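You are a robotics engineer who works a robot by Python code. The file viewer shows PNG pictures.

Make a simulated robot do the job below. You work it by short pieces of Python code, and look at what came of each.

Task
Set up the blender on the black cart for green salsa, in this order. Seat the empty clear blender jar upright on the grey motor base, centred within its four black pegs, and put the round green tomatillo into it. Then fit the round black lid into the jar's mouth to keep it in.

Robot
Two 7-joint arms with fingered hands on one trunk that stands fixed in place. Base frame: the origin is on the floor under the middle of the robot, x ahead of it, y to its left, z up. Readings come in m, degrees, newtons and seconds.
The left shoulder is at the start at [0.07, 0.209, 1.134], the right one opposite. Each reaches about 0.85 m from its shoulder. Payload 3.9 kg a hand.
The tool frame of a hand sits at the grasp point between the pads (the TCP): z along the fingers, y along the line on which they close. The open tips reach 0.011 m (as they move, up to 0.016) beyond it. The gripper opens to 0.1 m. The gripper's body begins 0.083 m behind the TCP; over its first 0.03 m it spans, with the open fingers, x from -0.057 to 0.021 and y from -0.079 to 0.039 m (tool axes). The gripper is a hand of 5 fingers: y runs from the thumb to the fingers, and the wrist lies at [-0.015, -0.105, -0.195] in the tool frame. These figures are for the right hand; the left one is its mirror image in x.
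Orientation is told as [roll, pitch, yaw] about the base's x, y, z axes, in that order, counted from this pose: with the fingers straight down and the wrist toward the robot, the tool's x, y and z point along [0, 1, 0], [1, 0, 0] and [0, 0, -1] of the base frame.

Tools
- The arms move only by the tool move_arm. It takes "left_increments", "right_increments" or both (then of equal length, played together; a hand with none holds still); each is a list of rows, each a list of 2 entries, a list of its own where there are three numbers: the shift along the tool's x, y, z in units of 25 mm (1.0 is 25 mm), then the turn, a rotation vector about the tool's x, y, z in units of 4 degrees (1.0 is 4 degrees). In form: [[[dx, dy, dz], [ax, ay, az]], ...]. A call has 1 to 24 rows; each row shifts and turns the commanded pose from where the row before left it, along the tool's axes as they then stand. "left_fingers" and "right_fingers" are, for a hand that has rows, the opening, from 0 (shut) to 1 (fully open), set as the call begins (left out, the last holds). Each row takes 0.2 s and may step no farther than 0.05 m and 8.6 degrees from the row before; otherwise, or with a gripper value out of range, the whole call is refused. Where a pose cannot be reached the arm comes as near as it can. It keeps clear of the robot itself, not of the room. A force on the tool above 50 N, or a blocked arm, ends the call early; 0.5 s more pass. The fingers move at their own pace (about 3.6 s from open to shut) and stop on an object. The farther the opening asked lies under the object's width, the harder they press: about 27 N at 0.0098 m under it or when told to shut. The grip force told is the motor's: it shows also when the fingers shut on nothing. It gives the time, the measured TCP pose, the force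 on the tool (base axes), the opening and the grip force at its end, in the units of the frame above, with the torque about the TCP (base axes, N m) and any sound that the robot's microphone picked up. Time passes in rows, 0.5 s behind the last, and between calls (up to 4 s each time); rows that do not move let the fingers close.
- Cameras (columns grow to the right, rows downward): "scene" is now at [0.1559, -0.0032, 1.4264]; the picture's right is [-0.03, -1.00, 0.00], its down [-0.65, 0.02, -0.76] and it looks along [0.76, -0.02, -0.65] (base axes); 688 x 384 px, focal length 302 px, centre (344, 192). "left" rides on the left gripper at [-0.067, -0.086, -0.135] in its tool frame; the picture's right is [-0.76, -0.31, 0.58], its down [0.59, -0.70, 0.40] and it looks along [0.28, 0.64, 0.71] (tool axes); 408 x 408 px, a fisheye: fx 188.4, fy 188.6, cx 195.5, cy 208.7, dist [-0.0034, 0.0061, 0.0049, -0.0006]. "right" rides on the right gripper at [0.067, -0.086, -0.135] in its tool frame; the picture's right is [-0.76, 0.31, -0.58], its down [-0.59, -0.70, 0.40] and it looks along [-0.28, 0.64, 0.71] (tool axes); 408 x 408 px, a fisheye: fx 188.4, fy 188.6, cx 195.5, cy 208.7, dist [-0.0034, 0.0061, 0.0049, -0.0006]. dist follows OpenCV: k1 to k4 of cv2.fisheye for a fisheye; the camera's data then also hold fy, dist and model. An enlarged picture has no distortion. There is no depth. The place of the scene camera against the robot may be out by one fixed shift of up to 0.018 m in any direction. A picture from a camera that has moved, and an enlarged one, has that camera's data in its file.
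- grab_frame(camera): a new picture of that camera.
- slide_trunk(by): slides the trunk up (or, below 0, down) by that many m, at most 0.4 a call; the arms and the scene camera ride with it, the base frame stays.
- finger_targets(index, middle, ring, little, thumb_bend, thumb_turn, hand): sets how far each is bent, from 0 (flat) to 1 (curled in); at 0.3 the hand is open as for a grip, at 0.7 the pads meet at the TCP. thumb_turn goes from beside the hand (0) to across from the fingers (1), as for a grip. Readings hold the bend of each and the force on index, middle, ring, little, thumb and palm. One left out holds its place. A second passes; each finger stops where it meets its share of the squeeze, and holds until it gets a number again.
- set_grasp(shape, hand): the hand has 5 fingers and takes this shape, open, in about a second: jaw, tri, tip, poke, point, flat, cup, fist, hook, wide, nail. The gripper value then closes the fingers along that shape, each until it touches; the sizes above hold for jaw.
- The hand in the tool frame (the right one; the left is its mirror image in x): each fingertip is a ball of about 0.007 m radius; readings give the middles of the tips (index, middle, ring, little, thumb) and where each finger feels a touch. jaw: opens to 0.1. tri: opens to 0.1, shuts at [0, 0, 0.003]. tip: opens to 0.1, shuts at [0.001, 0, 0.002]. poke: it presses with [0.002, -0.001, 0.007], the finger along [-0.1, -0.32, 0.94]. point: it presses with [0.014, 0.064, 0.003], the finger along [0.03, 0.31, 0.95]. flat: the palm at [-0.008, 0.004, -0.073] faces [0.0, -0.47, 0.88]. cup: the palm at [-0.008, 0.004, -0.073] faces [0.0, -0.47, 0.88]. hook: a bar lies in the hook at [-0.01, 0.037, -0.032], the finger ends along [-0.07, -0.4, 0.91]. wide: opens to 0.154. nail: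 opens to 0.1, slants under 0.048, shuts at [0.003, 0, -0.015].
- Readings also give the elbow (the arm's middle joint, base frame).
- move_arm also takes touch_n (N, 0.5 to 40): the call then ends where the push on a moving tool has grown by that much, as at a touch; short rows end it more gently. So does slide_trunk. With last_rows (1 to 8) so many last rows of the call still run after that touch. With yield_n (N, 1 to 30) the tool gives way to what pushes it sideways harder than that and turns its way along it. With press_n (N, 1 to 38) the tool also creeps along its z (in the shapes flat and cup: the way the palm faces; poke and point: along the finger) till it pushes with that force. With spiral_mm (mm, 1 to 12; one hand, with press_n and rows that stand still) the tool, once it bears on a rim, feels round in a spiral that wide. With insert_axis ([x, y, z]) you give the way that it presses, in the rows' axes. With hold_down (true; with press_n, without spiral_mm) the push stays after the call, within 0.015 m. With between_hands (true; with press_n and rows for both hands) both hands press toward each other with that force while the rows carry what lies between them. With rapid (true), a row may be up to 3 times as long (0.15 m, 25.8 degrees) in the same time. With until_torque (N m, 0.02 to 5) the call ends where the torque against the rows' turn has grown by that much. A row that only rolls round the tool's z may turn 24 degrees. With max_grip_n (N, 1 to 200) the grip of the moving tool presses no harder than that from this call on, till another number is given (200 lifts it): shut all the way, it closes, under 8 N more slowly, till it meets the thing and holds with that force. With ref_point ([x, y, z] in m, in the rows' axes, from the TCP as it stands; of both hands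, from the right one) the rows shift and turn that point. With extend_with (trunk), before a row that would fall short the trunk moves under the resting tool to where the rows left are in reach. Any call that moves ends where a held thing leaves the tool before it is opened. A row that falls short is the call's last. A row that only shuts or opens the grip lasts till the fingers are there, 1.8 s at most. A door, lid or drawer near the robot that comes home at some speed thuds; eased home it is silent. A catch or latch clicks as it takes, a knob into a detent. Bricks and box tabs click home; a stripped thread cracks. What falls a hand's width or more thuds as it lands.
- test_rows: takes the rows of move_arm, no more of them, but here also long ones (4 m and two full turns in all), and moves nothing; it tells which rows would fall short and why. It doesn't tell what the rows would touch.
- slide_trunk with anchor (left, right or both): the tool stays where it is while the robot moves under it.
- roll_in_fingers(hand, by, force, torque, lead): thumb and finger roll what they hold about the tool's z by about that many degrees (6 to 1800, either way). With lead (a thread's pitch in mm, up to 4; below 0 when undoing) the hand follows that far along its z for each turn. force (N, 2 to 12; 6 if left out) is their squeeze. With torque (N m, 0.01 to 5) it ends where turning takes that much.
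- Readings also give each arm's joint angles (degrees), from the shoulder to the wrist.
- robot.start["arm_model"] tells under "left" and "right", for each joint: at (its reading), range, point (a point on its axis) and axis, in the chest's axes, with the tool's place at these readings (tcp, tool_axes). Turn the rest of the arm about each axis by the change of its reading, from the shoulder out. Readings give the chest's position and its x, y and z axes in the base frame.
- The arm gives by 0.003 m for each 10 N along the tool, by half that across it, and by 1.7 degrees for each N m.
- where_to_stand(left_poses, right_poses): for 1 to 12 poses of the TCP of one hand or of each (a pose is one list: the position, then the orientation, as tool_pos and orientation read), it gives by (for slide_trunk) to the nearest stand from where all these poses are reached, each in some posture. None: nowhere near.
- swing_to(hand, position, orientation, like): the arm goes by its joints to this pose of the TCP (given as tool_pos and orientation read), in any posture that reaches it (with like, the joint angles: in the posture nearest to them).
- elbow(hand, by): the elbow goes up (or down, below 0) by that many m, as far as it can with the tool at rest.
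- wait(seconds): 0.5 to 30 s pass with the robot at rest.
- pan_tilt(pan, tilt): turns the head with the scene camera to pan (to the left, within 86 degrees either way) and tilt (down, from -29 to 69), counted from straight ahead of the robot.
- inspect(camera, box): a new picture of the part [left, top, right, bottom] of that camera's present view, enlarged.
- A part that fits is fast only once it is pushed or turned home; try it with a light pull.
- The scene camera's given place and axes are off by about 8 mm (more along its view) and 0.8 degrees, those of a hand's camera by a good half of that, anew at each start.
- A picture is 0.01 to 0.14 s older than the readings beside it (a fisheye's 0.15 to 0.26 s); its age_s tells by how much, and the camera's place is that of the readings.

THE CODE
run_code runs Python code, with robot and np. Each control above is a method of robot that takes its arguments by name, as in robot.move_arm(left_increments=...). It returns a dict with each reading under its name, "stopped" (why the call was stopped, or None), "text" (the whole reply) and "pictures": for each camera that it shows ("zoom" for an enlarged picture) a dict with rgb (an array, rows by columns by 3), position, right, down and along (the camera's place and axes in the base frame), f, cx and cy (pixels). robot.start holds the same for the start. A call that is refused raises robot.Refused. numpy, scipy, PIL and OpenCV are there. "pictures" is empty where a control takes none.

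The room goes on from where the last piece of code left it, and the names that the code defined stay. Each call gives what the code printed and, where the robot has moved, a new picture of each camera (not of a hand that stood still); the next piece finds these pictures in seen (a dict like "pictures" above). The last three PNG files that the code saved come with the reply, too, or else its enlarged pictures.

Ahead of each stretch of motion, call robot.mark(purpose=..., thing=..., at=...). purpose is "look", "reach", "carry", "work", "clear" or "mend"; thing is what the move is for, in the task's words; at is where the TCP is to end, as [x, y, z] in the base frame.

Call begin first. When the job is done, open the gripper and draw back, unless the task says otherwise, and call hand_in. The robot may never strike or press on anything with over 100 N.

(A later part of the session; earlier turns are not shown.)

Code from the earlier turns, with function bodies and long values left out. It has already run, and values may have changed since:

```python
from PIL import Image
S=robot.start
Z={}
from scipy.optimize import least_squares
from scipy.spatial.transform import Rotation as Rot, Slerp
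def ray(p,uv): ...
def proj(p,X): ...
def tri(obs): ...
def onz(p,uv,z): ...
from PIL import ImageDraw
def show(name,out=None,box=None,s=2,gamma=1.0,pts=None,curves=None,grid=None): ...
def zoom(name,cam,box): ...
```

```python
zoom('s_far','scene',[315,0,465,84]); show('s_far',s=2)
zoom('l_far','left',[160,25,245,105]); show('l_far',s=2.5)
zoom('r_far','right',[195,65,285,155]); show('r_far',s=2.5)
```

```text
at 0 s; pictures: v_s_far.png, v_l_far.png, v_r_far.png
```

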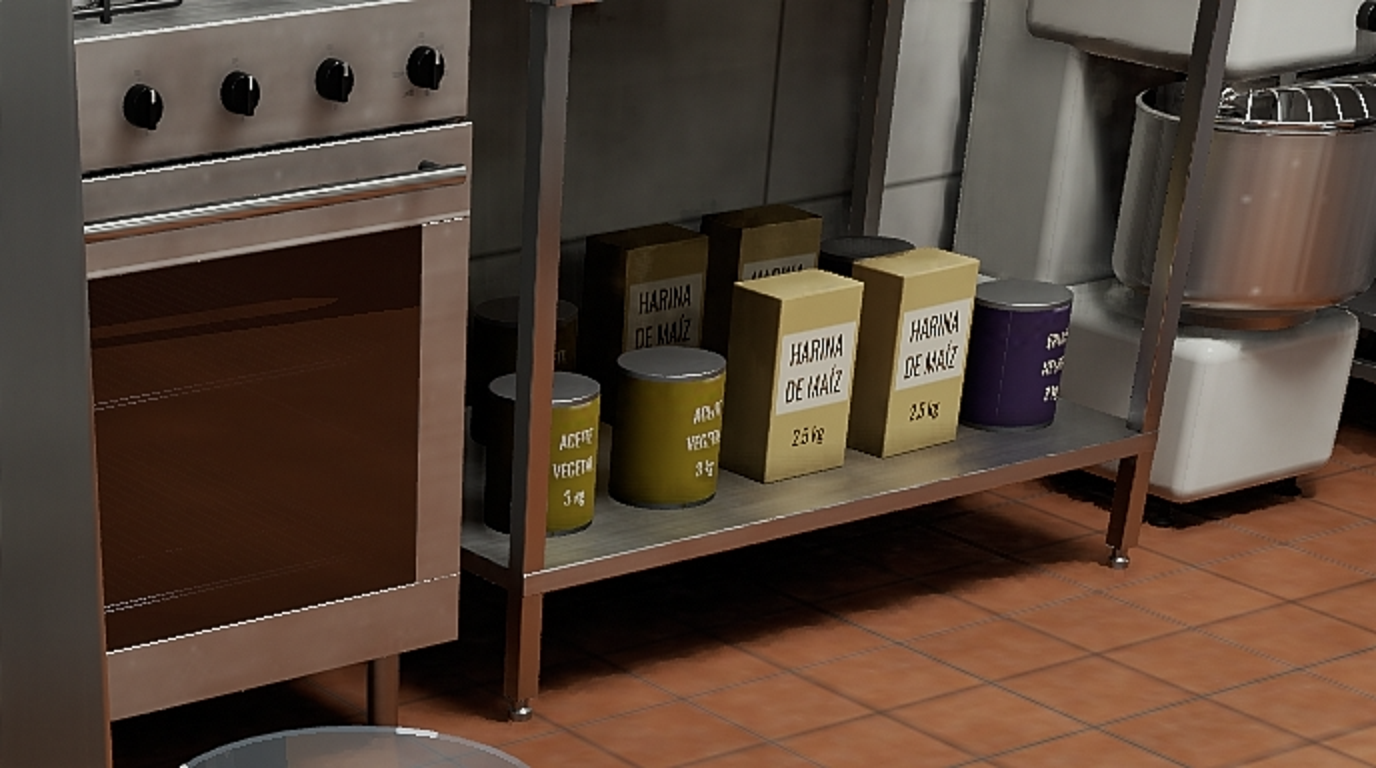

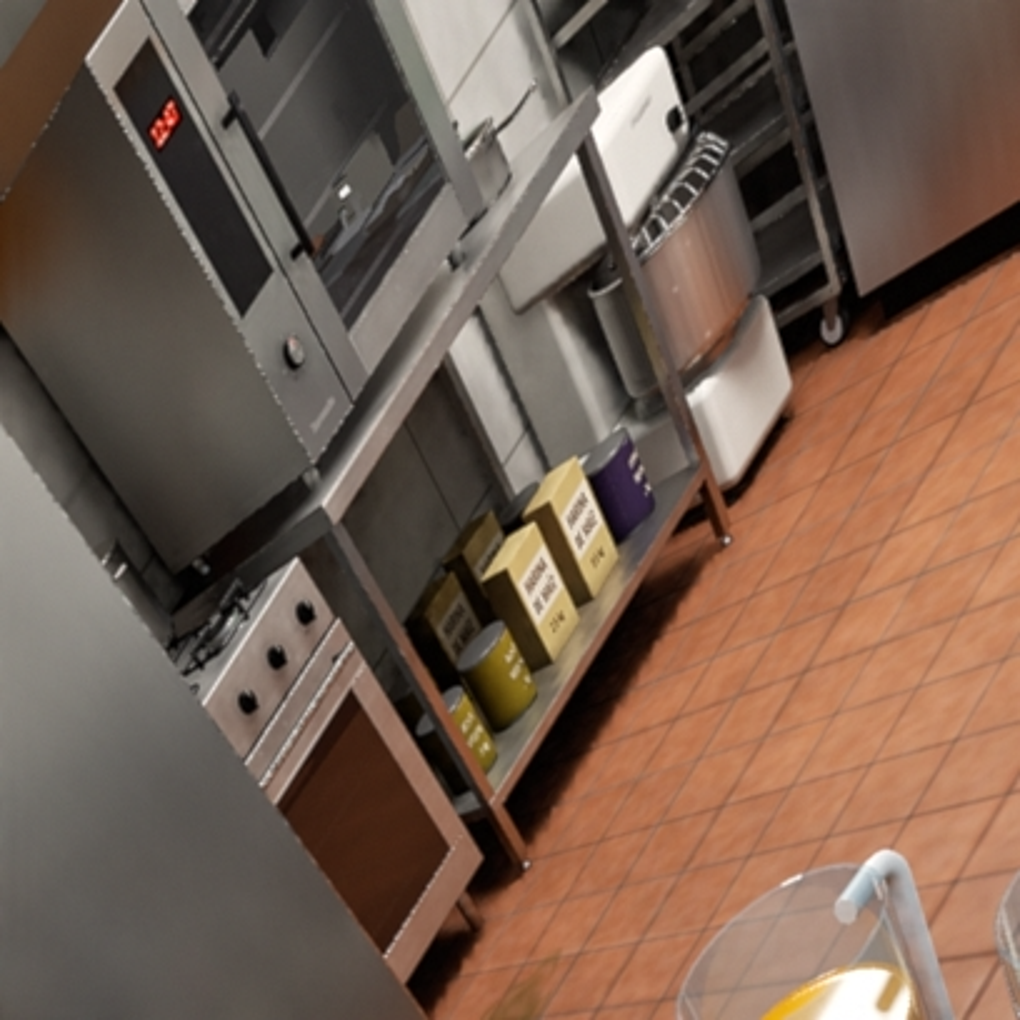

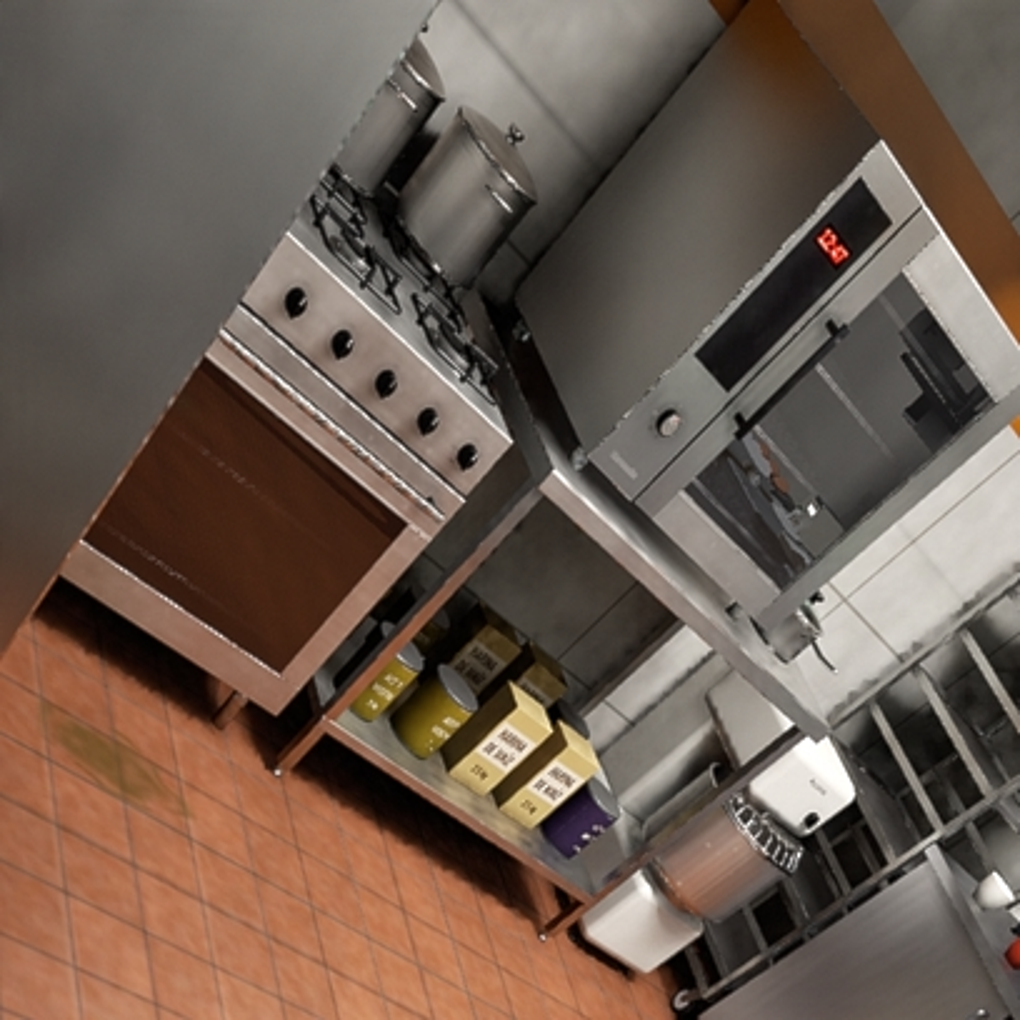

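```python
zoom('s_cor','scene',[430,175,544,239]); show('s_cor',s=2,gamma=0.7)
zoom('l_cor','left',[305,90,365,150]); show('l_cor',s=2.5,gamma=0.7)
zoom('r_cor','right',[130,215,200,285]); show('r_cor',s=2.5,gamma=0.7)
```

```text
at 0 s; pictures: v_s_cor.png, v_l_cor.png, v_r_cor.png
```

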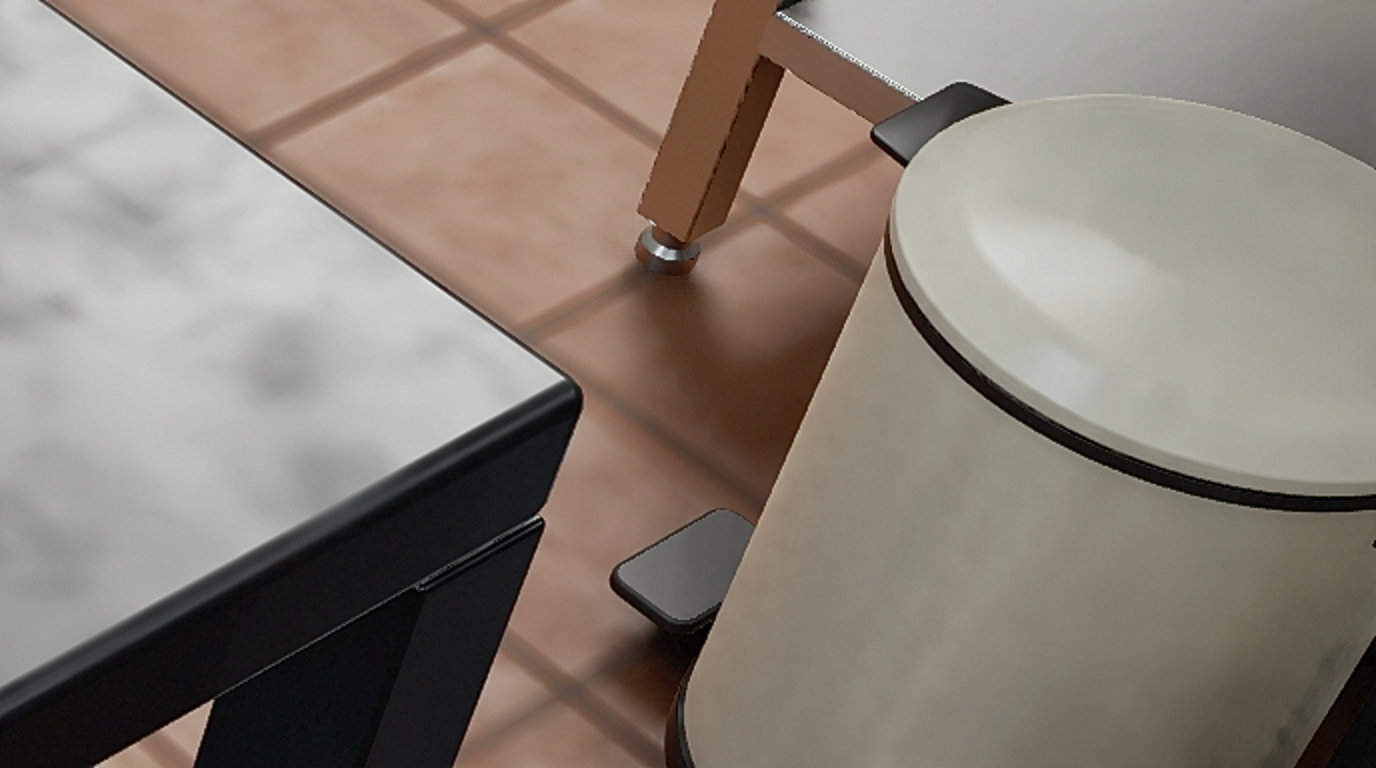

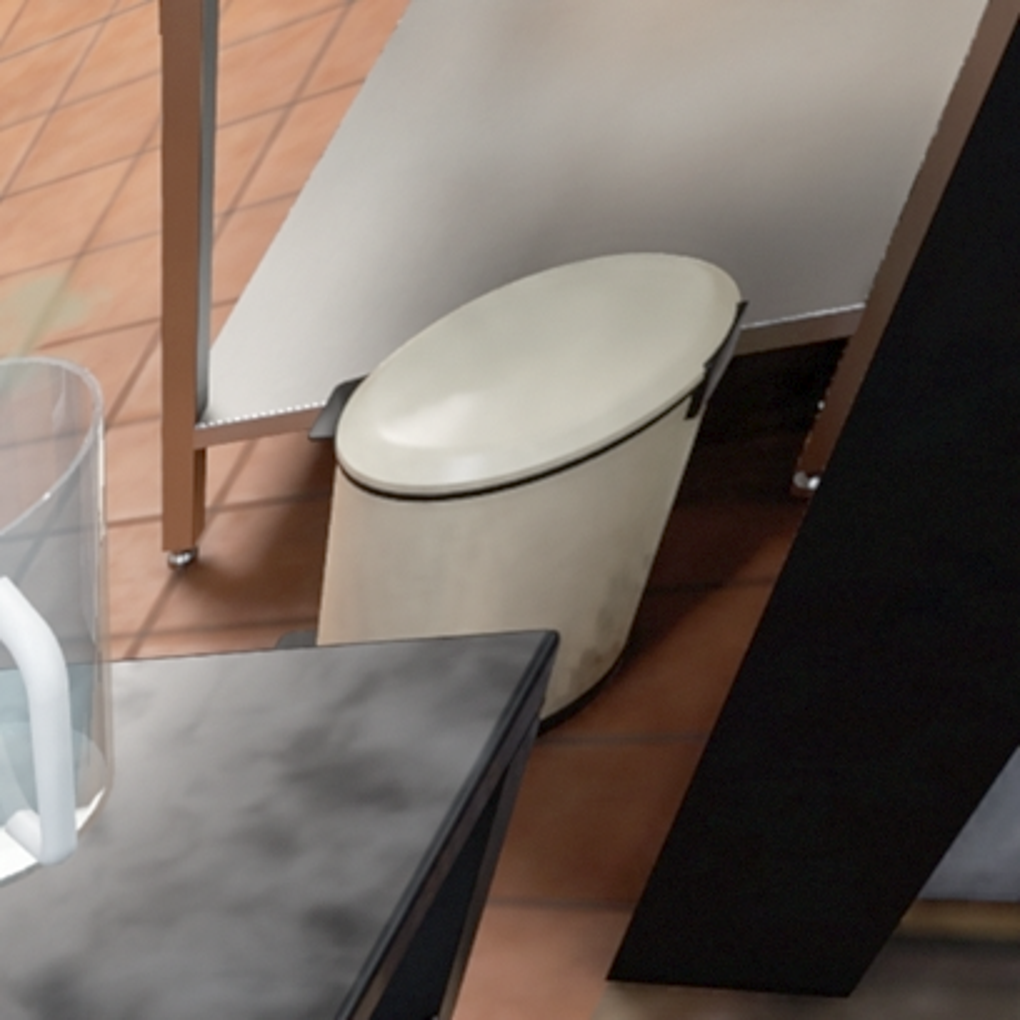

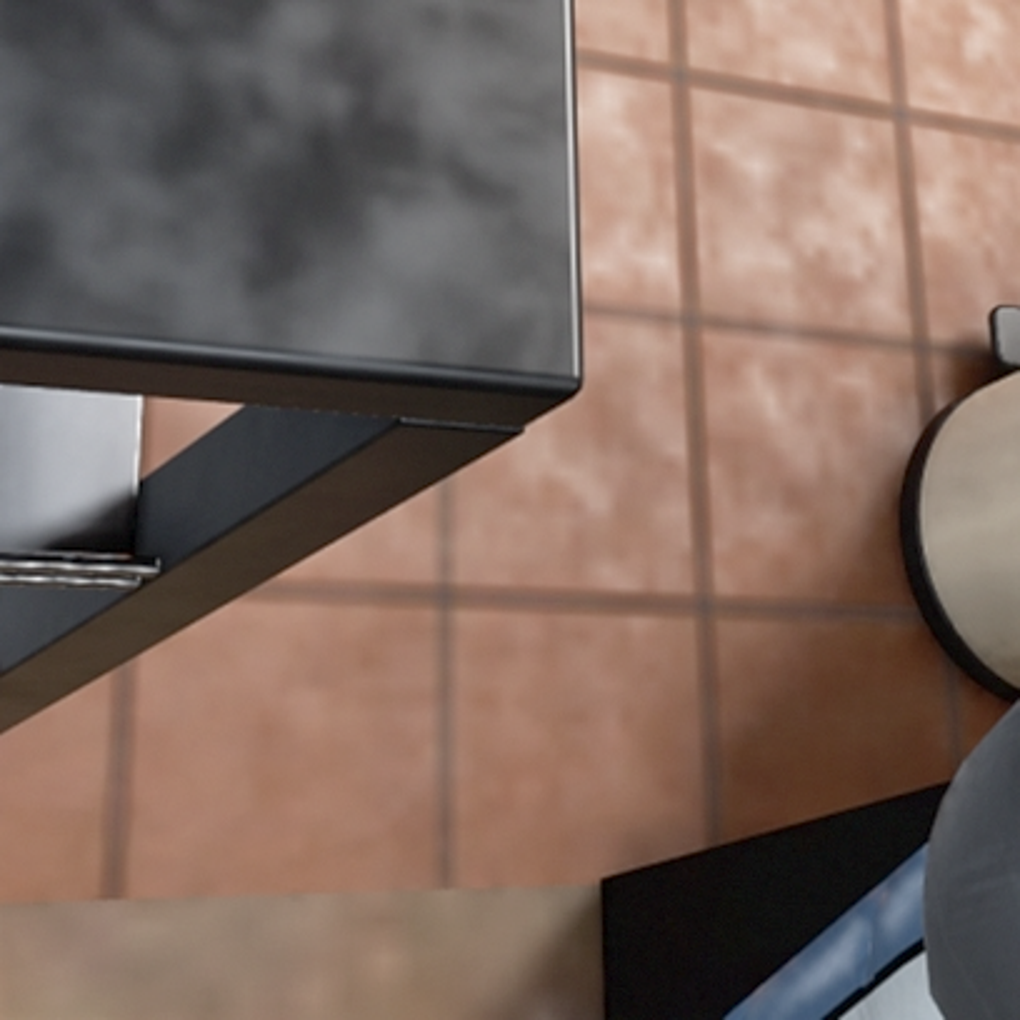

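```python
R0=np.array([[0,1,0],[1,0,0],[0,0,-1.]]).T
def Rof(rpy): return Rot.from_euler('xyz',rpy,degrees=True).as_matrix()@R0
def rpyof(R): return Rot.from_matrix(R@R0.T).as_euler('xyz',degrees=True)
def tips(r,h): return np.array(r[h+'_tool_pos'])+np.array(r[h+'_fingertips'])@Rof(r[h+'_orientation']).T
zoom('s_lf','scene',[0,0,114,64]); show('s_lf',s=2,gamma=0.6,pts=tips(S,'left'))
zoom('s_rf','scene',[530,0,688,70]); show('s_rf',s=2,gamma=0.6,pts=tips(S,'right'))
zoom('s_lid2','scene',[190,152,304,216]); show('s_lid2',s=2,gamma=0.4)
```

```text
at 0 s; pictures: v_s_lf.png, v_s_rf.png, v_s_lid2.png
```

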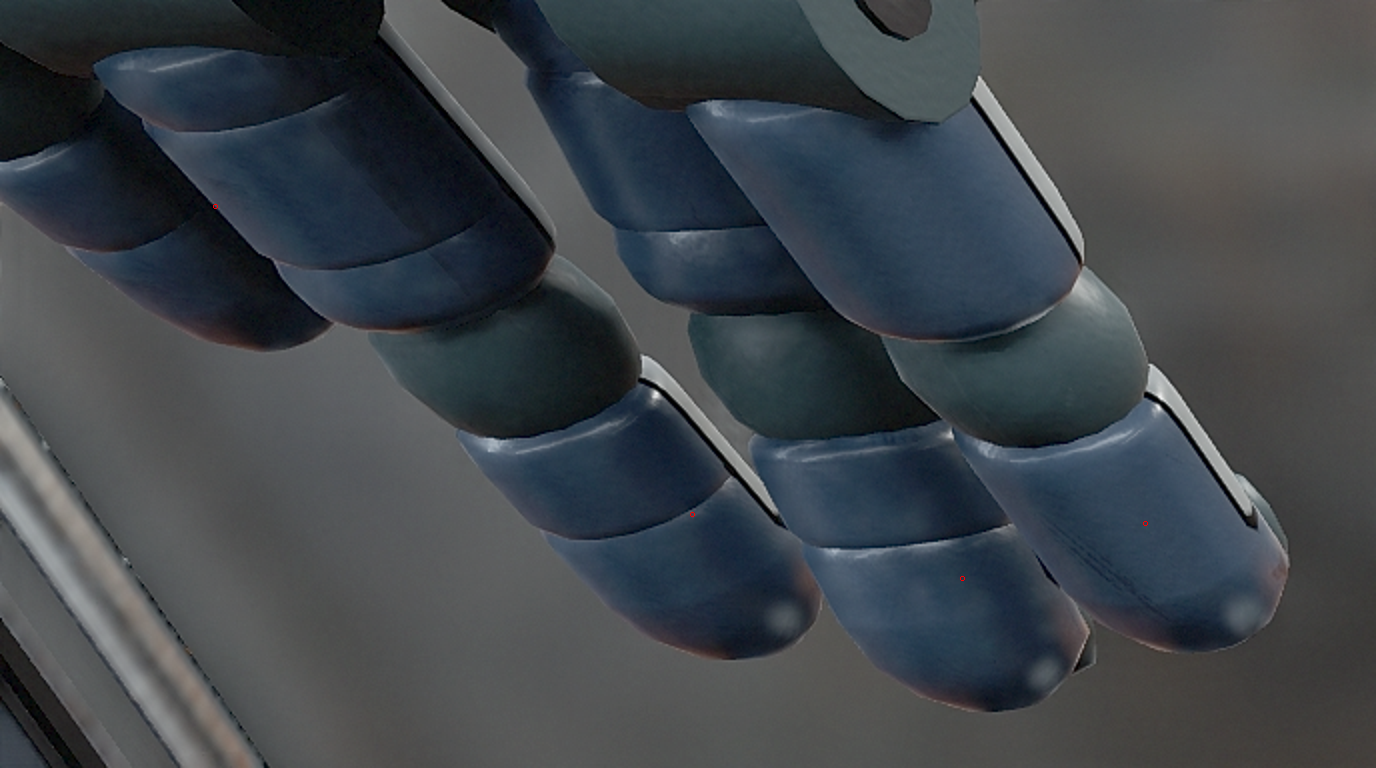

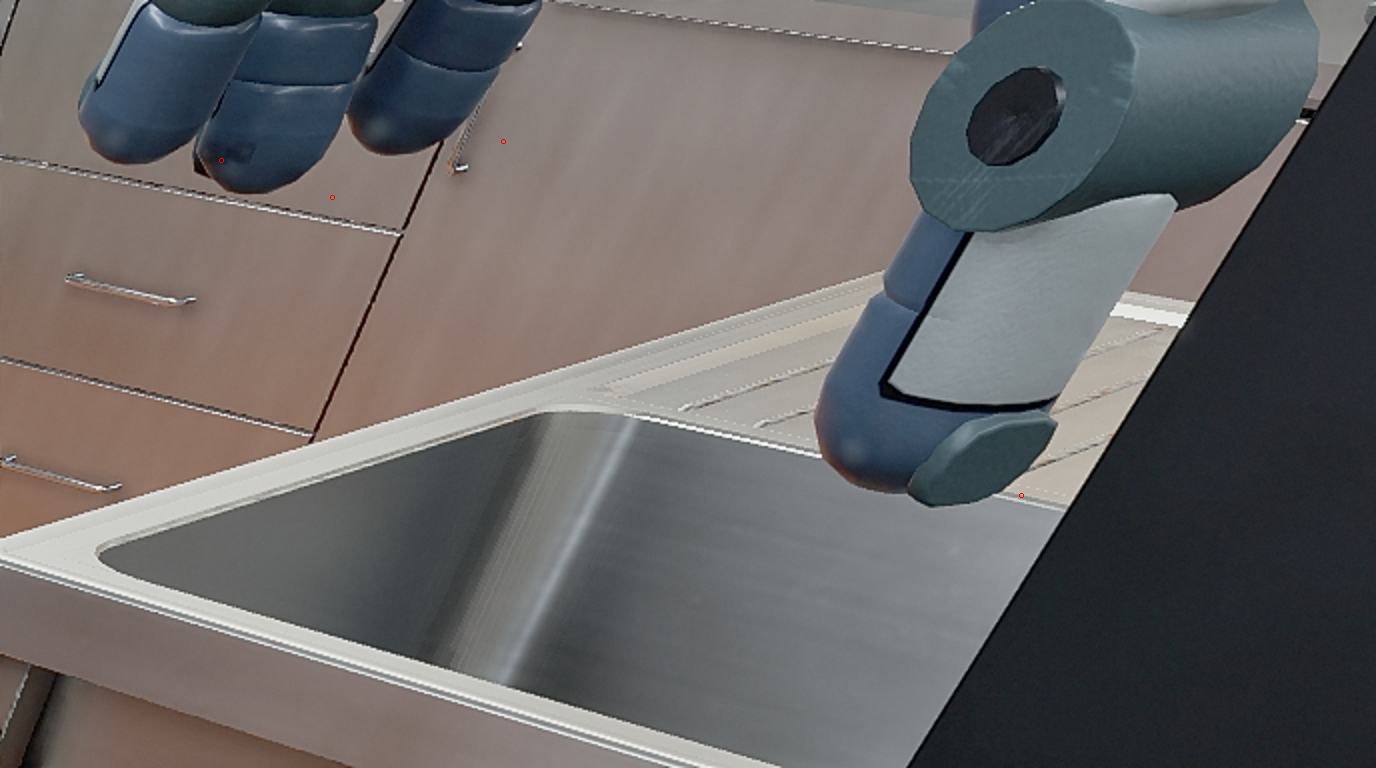

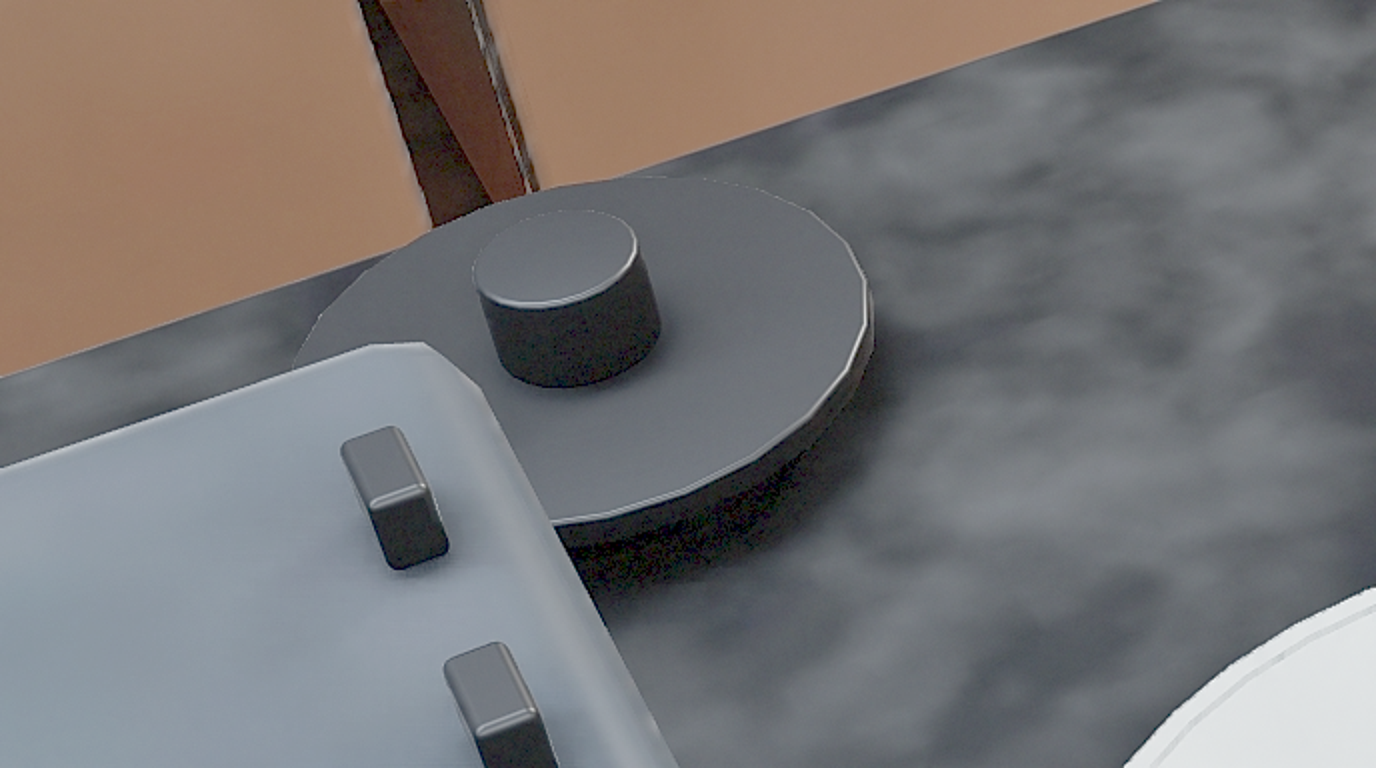

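```python
P={'cam_s':np.zeros(6),'cam_l':np.zeros(6),'cam_r':np.zeros(6)}
def cor(name,Q=None):
    Q=Q or P
    p=Z[name]; e=Q['cam_'+name[0]]
    M=np.stack([p['right'],p['down'],p['along']],1)
    U,_,Vt=np.linalg.svd(M);M=U@Vt
    M2=M@Rot.from_rotvec(e[3:]).as_matrix()
    q=dict(p);q['position']=p['position']+M@e[:3];q['right'],q['down'],q['along']=M2.T
    return q
PT={};KN=[];CI={};EXTRA=[]
def addpt(n,*obs):
    o=[(im,np.array(uv,float)/s) for im,uv,s in obs]
    PT.setdefault(n,[]).extend(o)
    if n not in P: P[n]=tri([(cor(a),b) for a,b in PT[n]])[0]
def addci(n,init,im,uvs,s,off=(0,0)):
    CI.setdefault(n,[]).append((im,np.array(uvs,float)/s+np.array(off)))
    if n not in P:P[n]=np.array(init,float)
def circ(c,n=90):
    a=np.linspace(0,2*np.pi,n,endpoint=False)
    return np.stack([c[0]+c[3]*np.cos(a),c[1]+c[3]*np.sin(a),c[2]+0*a],1)
def rays(p,uvs):
    d=p['along']+np.outer((uvs[:,0]-p['cx'])/p['f'],p['right'])+np.outer((uvs[:,1]-p['cy'])/p['f'],p['down'])
    return d/np.linalg.norm(d,axis=1)[:,None]
def circres(p,uvs,c,n=np.array([0,0,1.])):
    d=rays(p,uvs);o=p['position'];t=((c[:3]-o)@n)/(d@n);X=o+d*t[:,None]
    v=X-c[:3];r=np.linalg.norm(v,axis=1);u=v/r[:,None]
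    tan=np.cross(n,u);m=np.cross(tan,d);m/=np.linalg.norm(m,axis=1)[:,None]
    return (r-c[3])*np.abs((u*m).sum(1))/t
SIG=0.0012
def resid(Q,det=False):
    C={};out={}
    def g(n):
        if n not in C:C[n]=cor(n,Q)
        return C[n]
    out['ps']=Q['cam_s']/np.array([.009,.009,.011,.008,.008,.008])
    for h in 'lr': out['p'+h]=Q['cam_'+h]/np.array([.0025,.0025,.0035,.005,.005,.005])
    for n,obs in PT.items():
        rr=[]
        for im,uv in obs:
            p=g(im);o,d=ray(p,uv);v=Q[n]-o;v/=np.linalg.norm(v);rr.append((v-d)/SIG)
        out[n]=np.concatenate(rr)
    for i,(im,uv,X,sg) in enumerate(KN):
        p=g(im);o,d=ray(p,uv);v=X-o;out['kn%d'%i]=(v-d*(v@d))/sg
    for n,obs in CI.items():
        out[n]=np.concatenate([circres(g(im),uvs,Q[n])/SIG/1.3 for im,uvs in obs])
    for i,f in enumerate(EXTRA): out['ex%d'%i]=np.atleast_1d(f(Q))
    return out if det else np.concatenate(list(out.values()))
def solve(verbose=True):
    ks=list(P);sz=np.cumsum([0]+[len(P[k]) for k in ks])
    un=lambda x:{k:x[sz[i]:sz[i+1]].copy() for i,k in enumerate(ks)}
    r=least_squares(lambda x:resid(un(x)),np.concatenate([P[k] for k in ks]),loss='soft_l1',f_scale=2,x_scale=0.01,max_nfev=40)
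    P.update(un(r.x));sd=un(np.sqrt(np.diag(np.linalg.pinv(r.jac.T@r.jac))))
    d=resid(P,True)
    if verbose:
        for k in ks: print(k,P[k],'+-',sd[k],'res',round(np.abs(d[k]).max(),1) if k in d else '')
        print({k:round(float(np.abs(v).max()),1) for k,v in d.items() if k not in P})
addpt('pegA',('s_pegs',(1008,107),2),('l_pegs',(536,126),2.5),('r_pegs',(678,529),2.5))
addpt('pegB',('s_pegs',(1097,296),2),('l_pegs',(796,243),2.5),('r_pegs',(562,688),2.5))
addpt('pegC',('s_pegs',(209,387),2),('l_pegs',(177,740),2.5))
addpt('pegD',('s_pegs',(243,618),2),('l_pegs',(409,914),2.5))
addpt('tom',('s_plate',(387.5,162),1),('l_plate',(181.5,180),1),('r_plate',(236,212),1))
addpt('knob',('s_lid2',(555,258),2),('l_lid',(146,213),1),('r_base2',(308.5,198.5),1))
addpt('k1',('s_far',(426,67),2),('l_far',(306,611),2.5),('r_far',(467,457),2.5))
addpt('k3',('s_far',(240,93),2),('l_far',(248,701),2.5),('r_far',(386,384),2.5))
addpt('f1',('s_far',(520,713),2),('l_far',(524,866),2.5),('r_far',(278,771),2.5))
addpt('f2',('s_far',(1118,561),2),('l_far',(725,541),2.5),('r_far',(543,936),2.5))
addpt('f3',('s_cor',(667,252),2),('l_cor',(181,558),2.5))
addpt('clock',('l_far',(165,124),2.5),('r_far',(833,246),2.5))
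addpt('corner',('s_cor',(568,378),2),('l_cor',(547,632),2.5),('r_cor',(574,377),2.5))
addpt('h_top',('s_jar2',(600+413,432),3),('l_jar2',(461,564),2.5),('r_jar2',(474,507),2.5))
tl,tr=tips(S,'left'),tips(S,'right')
for im,uv,X in [('s_lf',(1205,575),tl[0]),('s_lf',(995,632),tl[1]),('s_lf',(730,582),tl[2]),('s_rf',(133,120),tr[0]),('s_rf',(252,150),tr[1]),('s_rf',(400,112),tr[2]),('s_rf',(905,425),tr[4])]:
    KN.append((im,np.array(uv)/2,X,0.003))
J0=[.73,-.17,1.1,.06]
addci('rim0',J0,'s_jar2',[(158,170),(200,112),(300,72),(420,58),(580,79),(700,135),(750,210),(700,283),(600,320),(480,327),(298,298),(200,245)],3,(200,0))
addci('rim0',J0,'r_jar2',[(440,240),(475,150),(600,102),(720,135),(830,210),(922,337),(945,450),(900,548),(790,581),(680,558),(550,470),(459,337)],2.5)
addci('rim0',J0,'l_jar2',[(172,500),(220,402),(320,320),(441,264),(530,253),(601,310),(580,380),(534,434),(430,510),(300,559),(220,561)],2.5)
B0=[.73,-.17,0.9,.06]
addci('bot0',B0,'s_jar2',[(110,975),(160,1040),(240,1082),(370,1104),(480,1088),(560,1045),(592,1005)],3,(200,0))
addci('bot0',B0,'r_jar2',[(133,720),(215,895),(300,952),(400,974),(480,958)],2.5)
addci('bot0',B0,'l_jar2',[(295,945),(330,964),(390,970),(460,956),(510,935),(600,855)],2.5)
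EXTRA.append(lambda Q:[(Q[k][2]-0.01)/0.006 for k in('f1','f2','f3')])
EXTRA.append(lambda Q:[(Q[k][2]-Q['pegA'][2])/0.0005 for k in('pegB','pegC','pegD')])
EXTRA.append(lambda Q:np.r_[(Q['rim0'][:2]-Q['bot0'][:2])/0.0005,(Q['bot0'][2]-Q['corner'][2])/0.001,(Q['k1'][2]-Q['k3'][2])/0.002])
solve()
```

```text
cam_s [-0.0047  0.0057 -0.0069  0.0025  0.0126  0.0218] +- [0.0018 0.0015 0.0017 0.0031 0.0032 0.0029] res 
cam_l [-0.0003 -0.0047  0.0031 -0.0016 -0.0027  0.0034] +- [0.0019 0.0015 0.0019 0.0029 0.0031 0.0032] res 
cam_r [ 0.0001  0.0007 -0.0111  0.0134  0.0027 -0.0041] +- [0.0021 0.0014 0.0023 0.0033 0.003  0.0031] res 
pegA [0.5948 0.2131 1.0558] +- [0.0042 0.0024 0.0038] res 0.5
pegB [0.5424 0.1845 1.0559] +- [0.0038 0.0022 0.0038] res 0.2
pegC [0.5295 0.3314 1.0558] +- [0.0038 0.0033 0.0039] res 0.2
pegD [0.4772 0.303  1.0558] +- [0.0033 0.0031 0.0039] res 0.2
tom [0.6203 0.0002 0.9259] +- [0.0045 0.0017 0.0048] res 0.6
knob [0.796  0.2552 0.9468] +- [0.0061 0.0031 0.0049] res 0.3
k1 [ 3.7459 -0.3697  0.8314] +- [0.0669 0.0133 0.0133] res 0.3
k3 [ 3.6244 -0.1536  0.8313] +- [0.0636 0.0114 0.0133] res 0.4
f1 [ 3.9768 -0.5459  0.0137] +- [0.0369 0.0133 0.0063] res 0.4
f2 [ 4.5065 -1.5382  0.0367] +- [0.0751 0.0297 0.0208] res 1.7
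f3 [ 1.6791 -1.0637  0.0113] +- [0.0118 0.0089 0.0059] res 0.3
clock [ 3.9112 -0.6292  1.4488] +- [0.096  0.0201 0.0113] res 0.3
corner [ 0.6707 -0.3513  0.9096] +- [0.005  0.0034 0.0047] res 0.5
h_top [ 0.7307 -0.1596  1.0811] +- [0.0052 0.0021 0.0034] res 0.5
rim0 [ 0.7875 -0.1758  1.1045  0.0589] +- [0.0055 0.0022 0.003  0.0006] res 0.7
bot0 [ 0.7877 -0.1761  0.9099  0.0581] +- [0.0055 0.0022 0.0046 0.0009] res 1.0
{'ps': 2.7, 'pl': 1.9, 'pr': 3.2, 'kn0': 0.6, 'kn1': 0.5, 'kn2': 0.7, 'kn3': 0.3, 'kn4': 0.5, 'kn5': 0.2, 'kn6': 0.2, 'ex0': 4.4, 'ex1': 0.1, 'ex2': 0.6}
at 0 s; pictures: none, as the robot has not moved
```

```python
import inspect as _i
VL=[('s_far',(73,40),(112,760),2),('s_cor',(713,0),(638,210),2),('s_cor',(543,525),(455,765),2),('s_rf',(1374,18),(908,765),2),
('l_cor',(160,0),(162,548),2.5),('l_cor',(1019,12),(608,977),2.5),('l_far',(0,427),(430,1019),2.5),('r_far',(438,0),(0,655),2.5),('r_cor',(523,432),(0,732),2.5)]
def vres(Q):
    o=[]
    for im,a,b,s in VL:
        p=cor(im,Q);d=rays(p,np.array([a,b],float)/s);n=np.cross(d[0],d[1]);o.append(n[2]/0.001)
    return o
EXTRA.append(vres)
_old=resid
def resid(Q,det=False):
    out=_old(Q,True)
    out['ps']=Q['cam_s']/np.array([.009,.009,.012,.01,.01,.01])
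    for h in 'lr': out['p'+h]=Q['cam_'+h]/np.array([.003,.003,.006,.006,.006,.006])
    return out if det else np.concatenate(list(out.values()))
L0=[.796,.255,.93,.06]
addci('lid0',L0,'s_lid2',[(318,320),(365,270),(435,228),(540,191),(660,176),(750,187),(812,211),(848,243),(867,285),(864,335),(848,372),(808,418),(755,458),(685,493),(600,517)],2)
addci('lid0',L0,'l_lid',[(206,123),(250,137),(277,164),(285,205),(272,255),(160,349),(105,342),(70,298),(66,232),(96,174),(150,134)],1)
addci('lid0',L0,'r_base2',[(247,197),(275,177),(330,190),(364,225),(350,245),(325,248),(270,231)],1)
K0=[.796,.255,.947,.017]
addci('kn0c',K0,'s_lid2',[(473,275),(495,236),(540,213),(590,210),(625,222),(638,248),(622,277),(580,301),(535,308),(492,300)],2)
addci('knb0',L0[:3]+[.017],'s_lid2',[(500,362),(525,382),(565,388),(610,377),(645,355),(661,325)],2)
EXTRA.append(lambda Q:np.r_[(Q['kn0c'][:3]-Q['knob'])/0.0003,(Q['lid0'][:2]-Q['knob'][:2])/0.0003,(Q['knb0'][:3]-Q['lid0'][:3])/0.0003])
solve()
print(np.round(vres(P),1))
# peg foot -> base top height
p=cor('s_pegs')
for top,bot in [((215,422),(248,477)),((249,656),(287,712)),((1021,136),(1039,191)),((1112,327),(1131,383))]:
    X=onz(p,np.array(top)/2,P['pegA'][2]-0.0005);o,d=ray(p,np.array(bot)/2);t=((X-o)[:2]@d[:2])/(d[:2]@d[:2]);print(X,o+d*t)
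p=cor('l_pegs')
print([onz(p,np.array(u)/2.5,P['pegA'][2]-0.001) for u in [(512,89),(586,123),(561,165),(488,128)]])
# handle bar
for a,b,c in [((600+396,530),(530,640),(290,625)),((600+336,1030),(549,900),(140,850))]:
    print(tri([(cor('s_jar2'),np.array(a)/3),(cor('l_jar2'),np.array(b)/2.5),(cor('r_jar2'),np.array(c)/2.5)]))
print(tri([(cor('l_jar2'),np.array((497,870))/2.5),(cor('r_jar2'),np.array((248,803))/2.5)]))
for n,w in [('s_plate',85)]:
    p=cor(n);print('tom d',w/p['f']*((P['tom']-p['position'])@p['along']))
p=cor('s_jar2');print('handle d',73/3/p['f']*((np.array([.69,-.15,1.02])-p['position'])@p['along']))
```

```text
cam_s [-0.0041  0.0053 -0.0071  0.0025  0.0081  0.0264] +- [0.002  0.0015 0.0017 0.0024 0.0033 0.003 ] res 
cam_l [ 0.0003 -0.0058  0.0017 -0.004  -0.0078  0.0068] +- [0.0022 0.0016 0.0021 0.0029 0.0024 0.0034] res 
cam_r [-0.0001  0.0011 -0.0112  0.0151 -0.0009 -0.0003] +- [0.0024 0.0014 0.0024 0.0031 0.0027 0.003 ] res 
pegA [0.5938 0.2145 1.0588] +- [0.0046 0.0025 0.0041] res 0.5
pegB [0.5414 0.186  1.0588] +- [0.0041 0.0023 0.0041] res 0.3
pegC [0.5289 0.3328 1.0588] +- [0.0041 0.0036 0.0041] res 0.3
pegD [0.4766 0.3042 1.0588] +- [0.0037 0.0033 0.0041] res 0.1
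tom [0.6197 0.003  0.9275] +- [0.0048 0.0015 0.0052] res 0.7
knob [0.7962 0.2581 0.9486] +- [0.0063 0.003  0.0049] res 0.5
k1 [ 3.7855 -0.3689  0.8232] +- [0.0657 0.0148 0.0127] res 0.3
k3 [ 3.6678 -0.1506  0.8231] +- [0.0627 0.0131 0.0127] res 0.3
f1 [ 3.9866 -0.5372  0.0094] +- [0.0309 0.0148 0.0059] res 0.4
f2 [ 4.5347 -1.5378  0.0101] +- [0.041  0.0211 0.006 ] res 0.2
f3 [ 1.6754 -1.0505  0.0102] +- [0.0108 0.0084 0.0059] res 0.2
clock [ 3.9897 -0.6415  1.4463] +- [0.0969 0.0215 0.0095] res 0.1
corner [ 0.6702 -0.3478  0.9089] +- [0.0053 0.0036 0.0051] res 0.7
h_top [ 0.7301 -0.1575  1.0811] +- [0.0057 0.0022 0.0037] res 0.5
rim0 [ 0.7872 -0.1736  1.1043  0.0589] +- [0.006  0.0023 0.0033 0.0006] res 0.9
bot0 [ 0.7875 -0.1735  0.9093  0.0579] +- [0.0061 0.0023 0.0051 0.0009] res 1.0
lid0 [0.7962 0.2581 0.9254 0.0629] +- [0.0063 0.003  0.0051 0.0007] res 2.3
kn0c [0.7962 0.2581 0.9486 0.0178] +- [0.0064 0.0031 0.0049 0.0006] res 0.3
knb0 [0.7963 0.2581 0.9255 0.0171] +- [0.0064 0.0031 0.0051 0.0008] res 0.5
{'ps': 2.6, 'pl': 1.9, 'pr': 2.5, 'kn0': 0.2, 'kn1': 0.3, 'kn2': 0.3, 'kn3': 0.2, 'kn4': 0.1, 'kn5': 0.6, 'kn6': 0.1, 'ex0': 0.1, 'ex1': 0.1, 'ex2': 0.5, 'ex3': 3.0, 'ex4': 0.2}
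[-0.5 -0.7 -0.7  0.  -0.6 -1.1 -3.   1.   0.2]
[0.5212 0.3284 1.0583] [0.521  0.3286 1.0449]
[0.4692 0.3003 1.0583] [0.4691 0.3003 1.0445]
[0.5863 0.2103 1.0583] [0.5862 0.2106 1.0447]
[0.5339 0.1818 1.0583] [0.5338 0.182  1.0446]
[array([0.6042, 0.215 , 1.0578]), array([0.5879, 0.2063, 1.0578]), array([0.5835, 0.2145, 1.0578]), array([0.6002, 0.223 , 1.0578])]
(array([ 0.6788, -0.143 ,  1.0876]), [0.0038, 0.0032, 0.0054])
(array([ 0.6921, -0.1468,  0.9653]), [0.0013, 0.001, 0.0011])
(array([ 0.7312, -0.1575,  0.9486]), [0.0004, 0.0004])
tom d 0.045093642780330206
handle d 0.014291625696576778
at 0 s; pictures: none, as the robot has not moved
```

```python
def toolgrid(r,h,x):
    R=Rof(r[h+'_orientation']);p=np.array(r[h+'_tool_pos'])
    return [p+R@np.array([x,y,z]) for y in np.arange(-0.08,0.081,0.02) for z in np.arange(-0.08,0.021,0.02)]
zoom('r_f','right',[185,150,290,255]); show(cor('r_f'),'v1',s=2.5,gamma=0.6,pts=tips(S,'right'),curves=[toolgrid(S,'right',0.006)])
zoom('r_t','right',[145,195,285,335]); show(cor('r_t'),'v2',s=2.5,gamma=0.6,pts=tips(S,'right'),curves=[toolgrid(S,'right',0.0)])
zoom('l_f','left',[110,150,205,245]); show(cor('l_f'),'v3',s=2.5,gamma=0.6,pts=tips(S,'left'),curves=[toolgrid(S,'left',-0.006)])
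```

```text
at 0 s; pictures: v1.png, v2.png, v3.png
```

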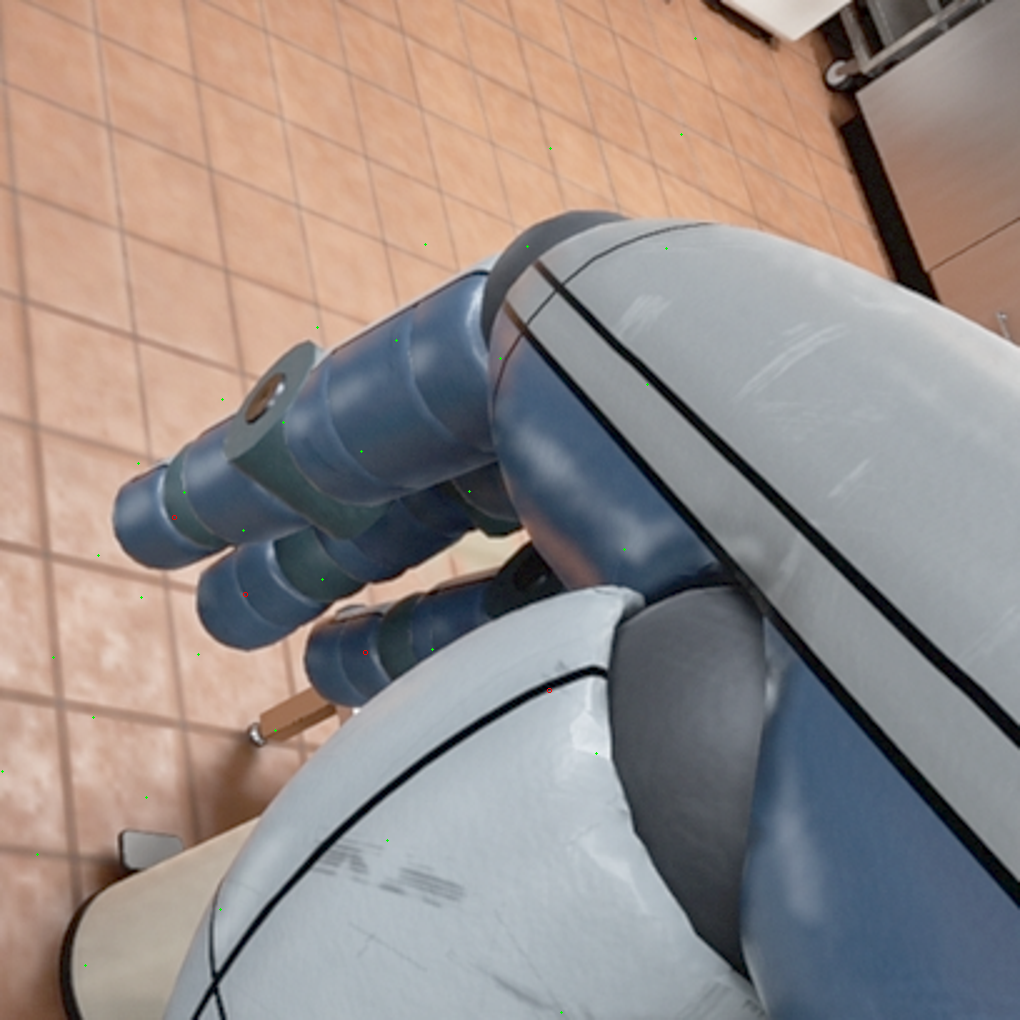

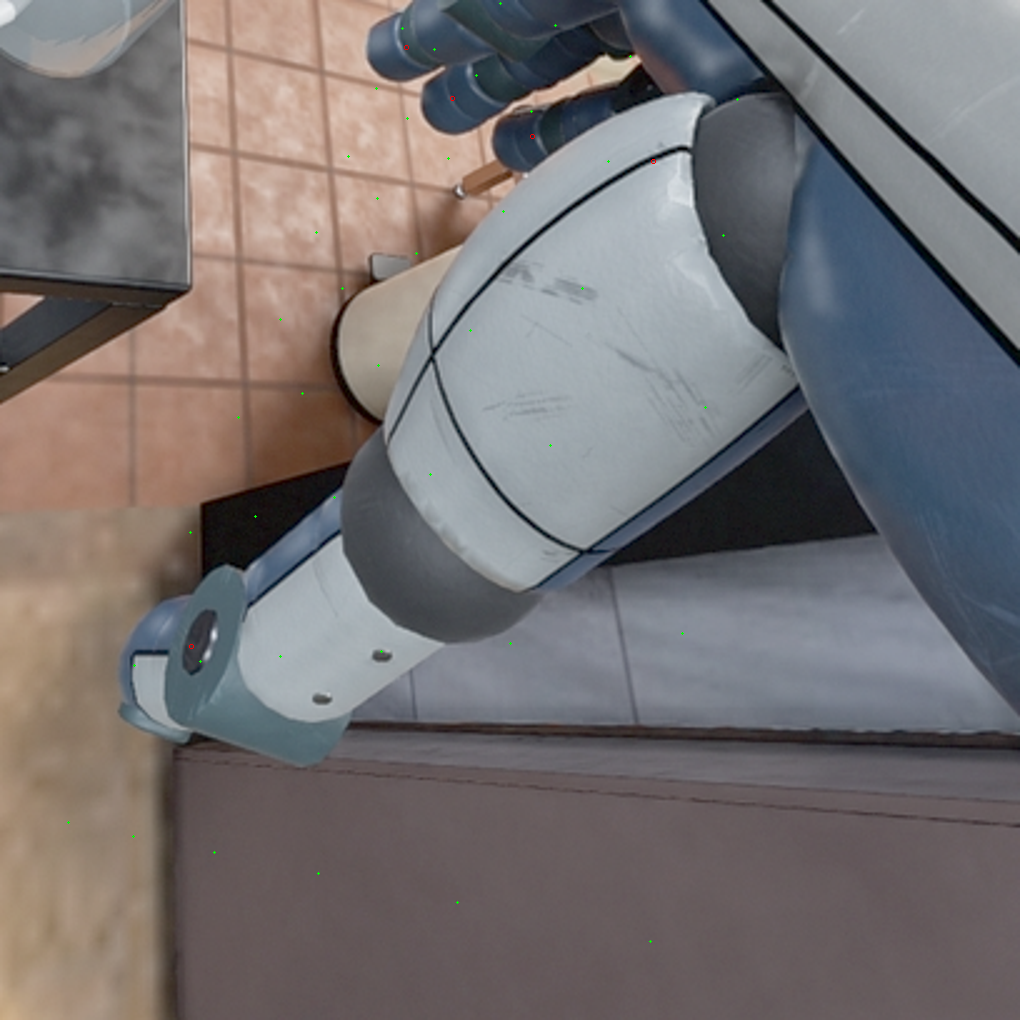

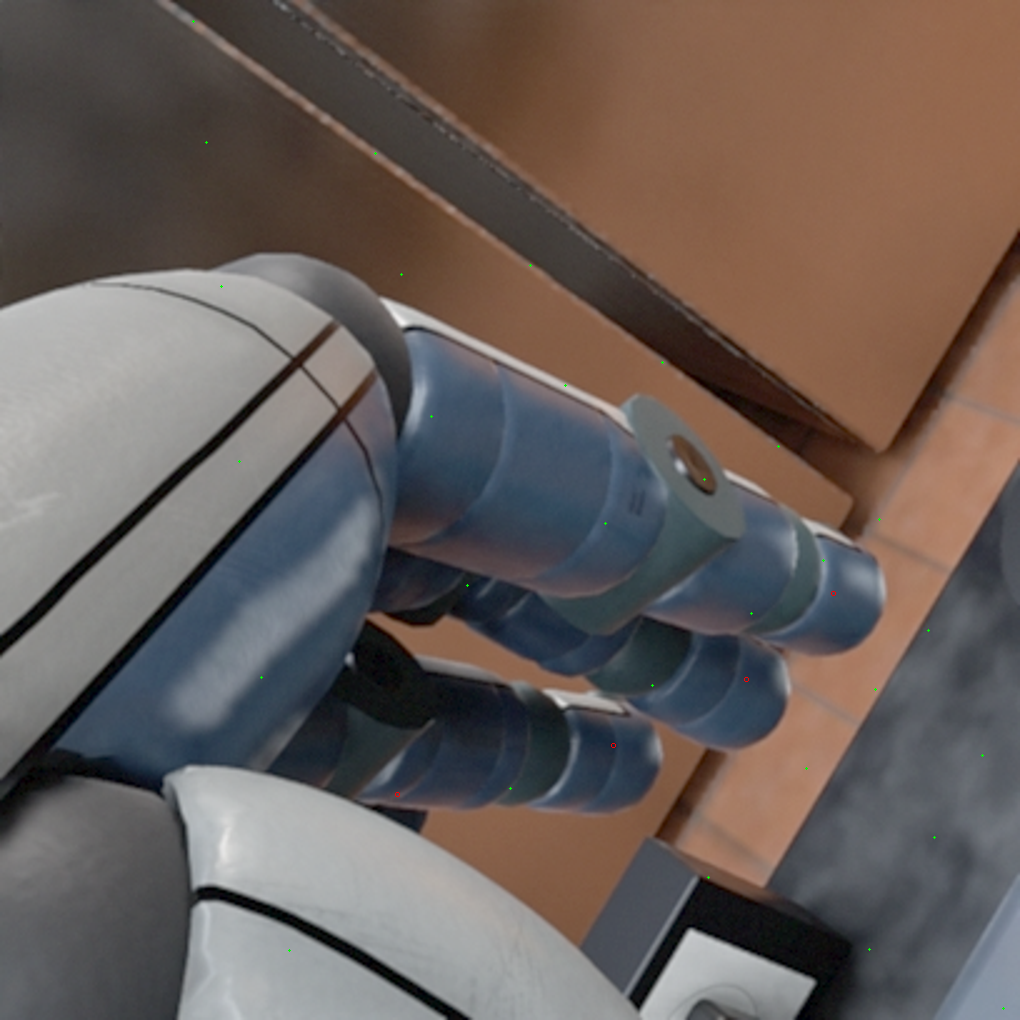

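```python
def totool(r,h,X): return (np.array(X)-np.array(r[h+'_tool_pos']))@Rof(r[h+'_orientation'])
for n,a,b in [('iDIP',(1015,350),(775,572)),('itip',(1205,575),(830,598)),('mDIP',(810,345),(645,630)),('mtip',(995,632),(738,692)),('rDIP',(505,335),(522,745)),('rtip',(730,582),(610,755))]:
    X,e=tri([(cor('s_lf'),np.array(a)/2),(cor('l_f'),np.array(b)/2.5)]);print(n,totool(S,'left',X),e)
X,e=tri([(cor('s_lf'),np.array((895,0))/2),(cor('l_f'),np.array((692,462))/2.5)]);print('iPIP side',totool(S,'left',X),e)
X,e=tri([(cor('s_rf'),np.array((1015,117))/2),(cor('r_t'),np.array((200,642))/2.5)]);print('thumb IP side',totool(S,'right',X),e)
print('juice',onz(cor('s_jar'),(250,53),1.12),onz(cor('s_jar'),(250,263),.909),tri([(cor('s_jar'),(251,53)),(cor('r_jar'),(204,104))]),tri([(cor('s_jar'),(338,68)),(cor('r_jar'),(270,161))]))
AM=S['arm_model']
def fk(h,q):
    m=AM[h];R=np.eye(3);t=np.zeros(3);pts=[]
    for i in range(7):
        a=np.array(m['axis'][i]);a/=np.linalg.norm(a);p=np.array(m['point'][i])
        pts.append(R@p+t)
        Ri=Rot.from_rotvec(a*np.radians(q[i]-m['at'][i])).as_matrix()
        t=t+R@(p-Ri@p);R=R@Ri
    return R@np.array(m['tcp'])+t,R@np.array(m['tool_axes']).T,np.array(pts)
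def ik(h,p,R,q0,chest,w=1e-5):
    rg=np.array(AM[h]['range']);q0=np.clip(q0,rg[:,0]+.01,rg[:,1]-.01)
    def f(q):
        pp,RR,_=fk(h,q)
        return np.r_[pp+chest-p,0.2*Rot.from_matrix(RR@R.T).as_rotvec(),w*(q-q0)]
    r=least_squares(f,q0,bounds=(rg[:,0],rg[:,1]),max_nfev=60)
    return r.x,np.linalg.norm(r.fun[:6]),fk(h,r.x)[2][3]+chest
for h,pose in [('right',[.787,-.174,1.085,0,0,0]),('right',[.787,-.174,1.085,0,10,0]),('right',[.787,-.174,1.085,0,0,20]),('right',[.535,.259,1.23,0,0,40]),('left',[.796,.258,.94,0,0,0]),('left',[.796,.258,.94,0,-8,0])]:
    print(h,pose,robot.where_to_stand(**{h+'_poses':[pose]})['text'])
```

```text
iDIP [-0.0082  0.0455 -0.0169] [0.0002, 0.0002]
itip [-0.0053  0.0554  0.0001] [0.0006, 0.0006]
mDIP [ 0.009   0.0517 -0.0163] [0.0005, 0.0005]
mtip [0.0117 0.0563 0.0036] [0.0004, 0.0004]
rDIP [ 0.0266  0.0488 -0.0179] [0.0001, 0.0001]
rtip [0.0287 0.0576 0.    ] [0.0001, 0.0001]
iPIP side [-0.0146  0.0417 -0.0372] [0.0003, 0.0003]
thumb IP side [ 0.0112 -0.0631 -0.0212] [0.0001, 0.0001]
juice [ 0.9133 -0.0594  1.12  ] [ 0.897  -0.0592  0.909 ] (array([ 0.894 , -0.0592,  1.1272]), [0.0007, 0.0007]) (array([ 0.9476, -0.1431,  1.0902]), [0.0016, 0.0016])
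right [0.787, -0.174, 1.085, 0, 0, 0] by: None
right [0.787, -0.174, 1.085, 0, 10, 0] by: None
right [0.787, -0.174, 1.085, 0, 0, 20] by: None
right [0.535, 0.259, 1.23, 0, 0, 40] by: None
left [0.796, 0.258, 0.94, 0, 0, 0] by: None
left [0.796, 0.258, 0.94, 0, -8, 0] by: None
at 0 s; pictures: scene
```

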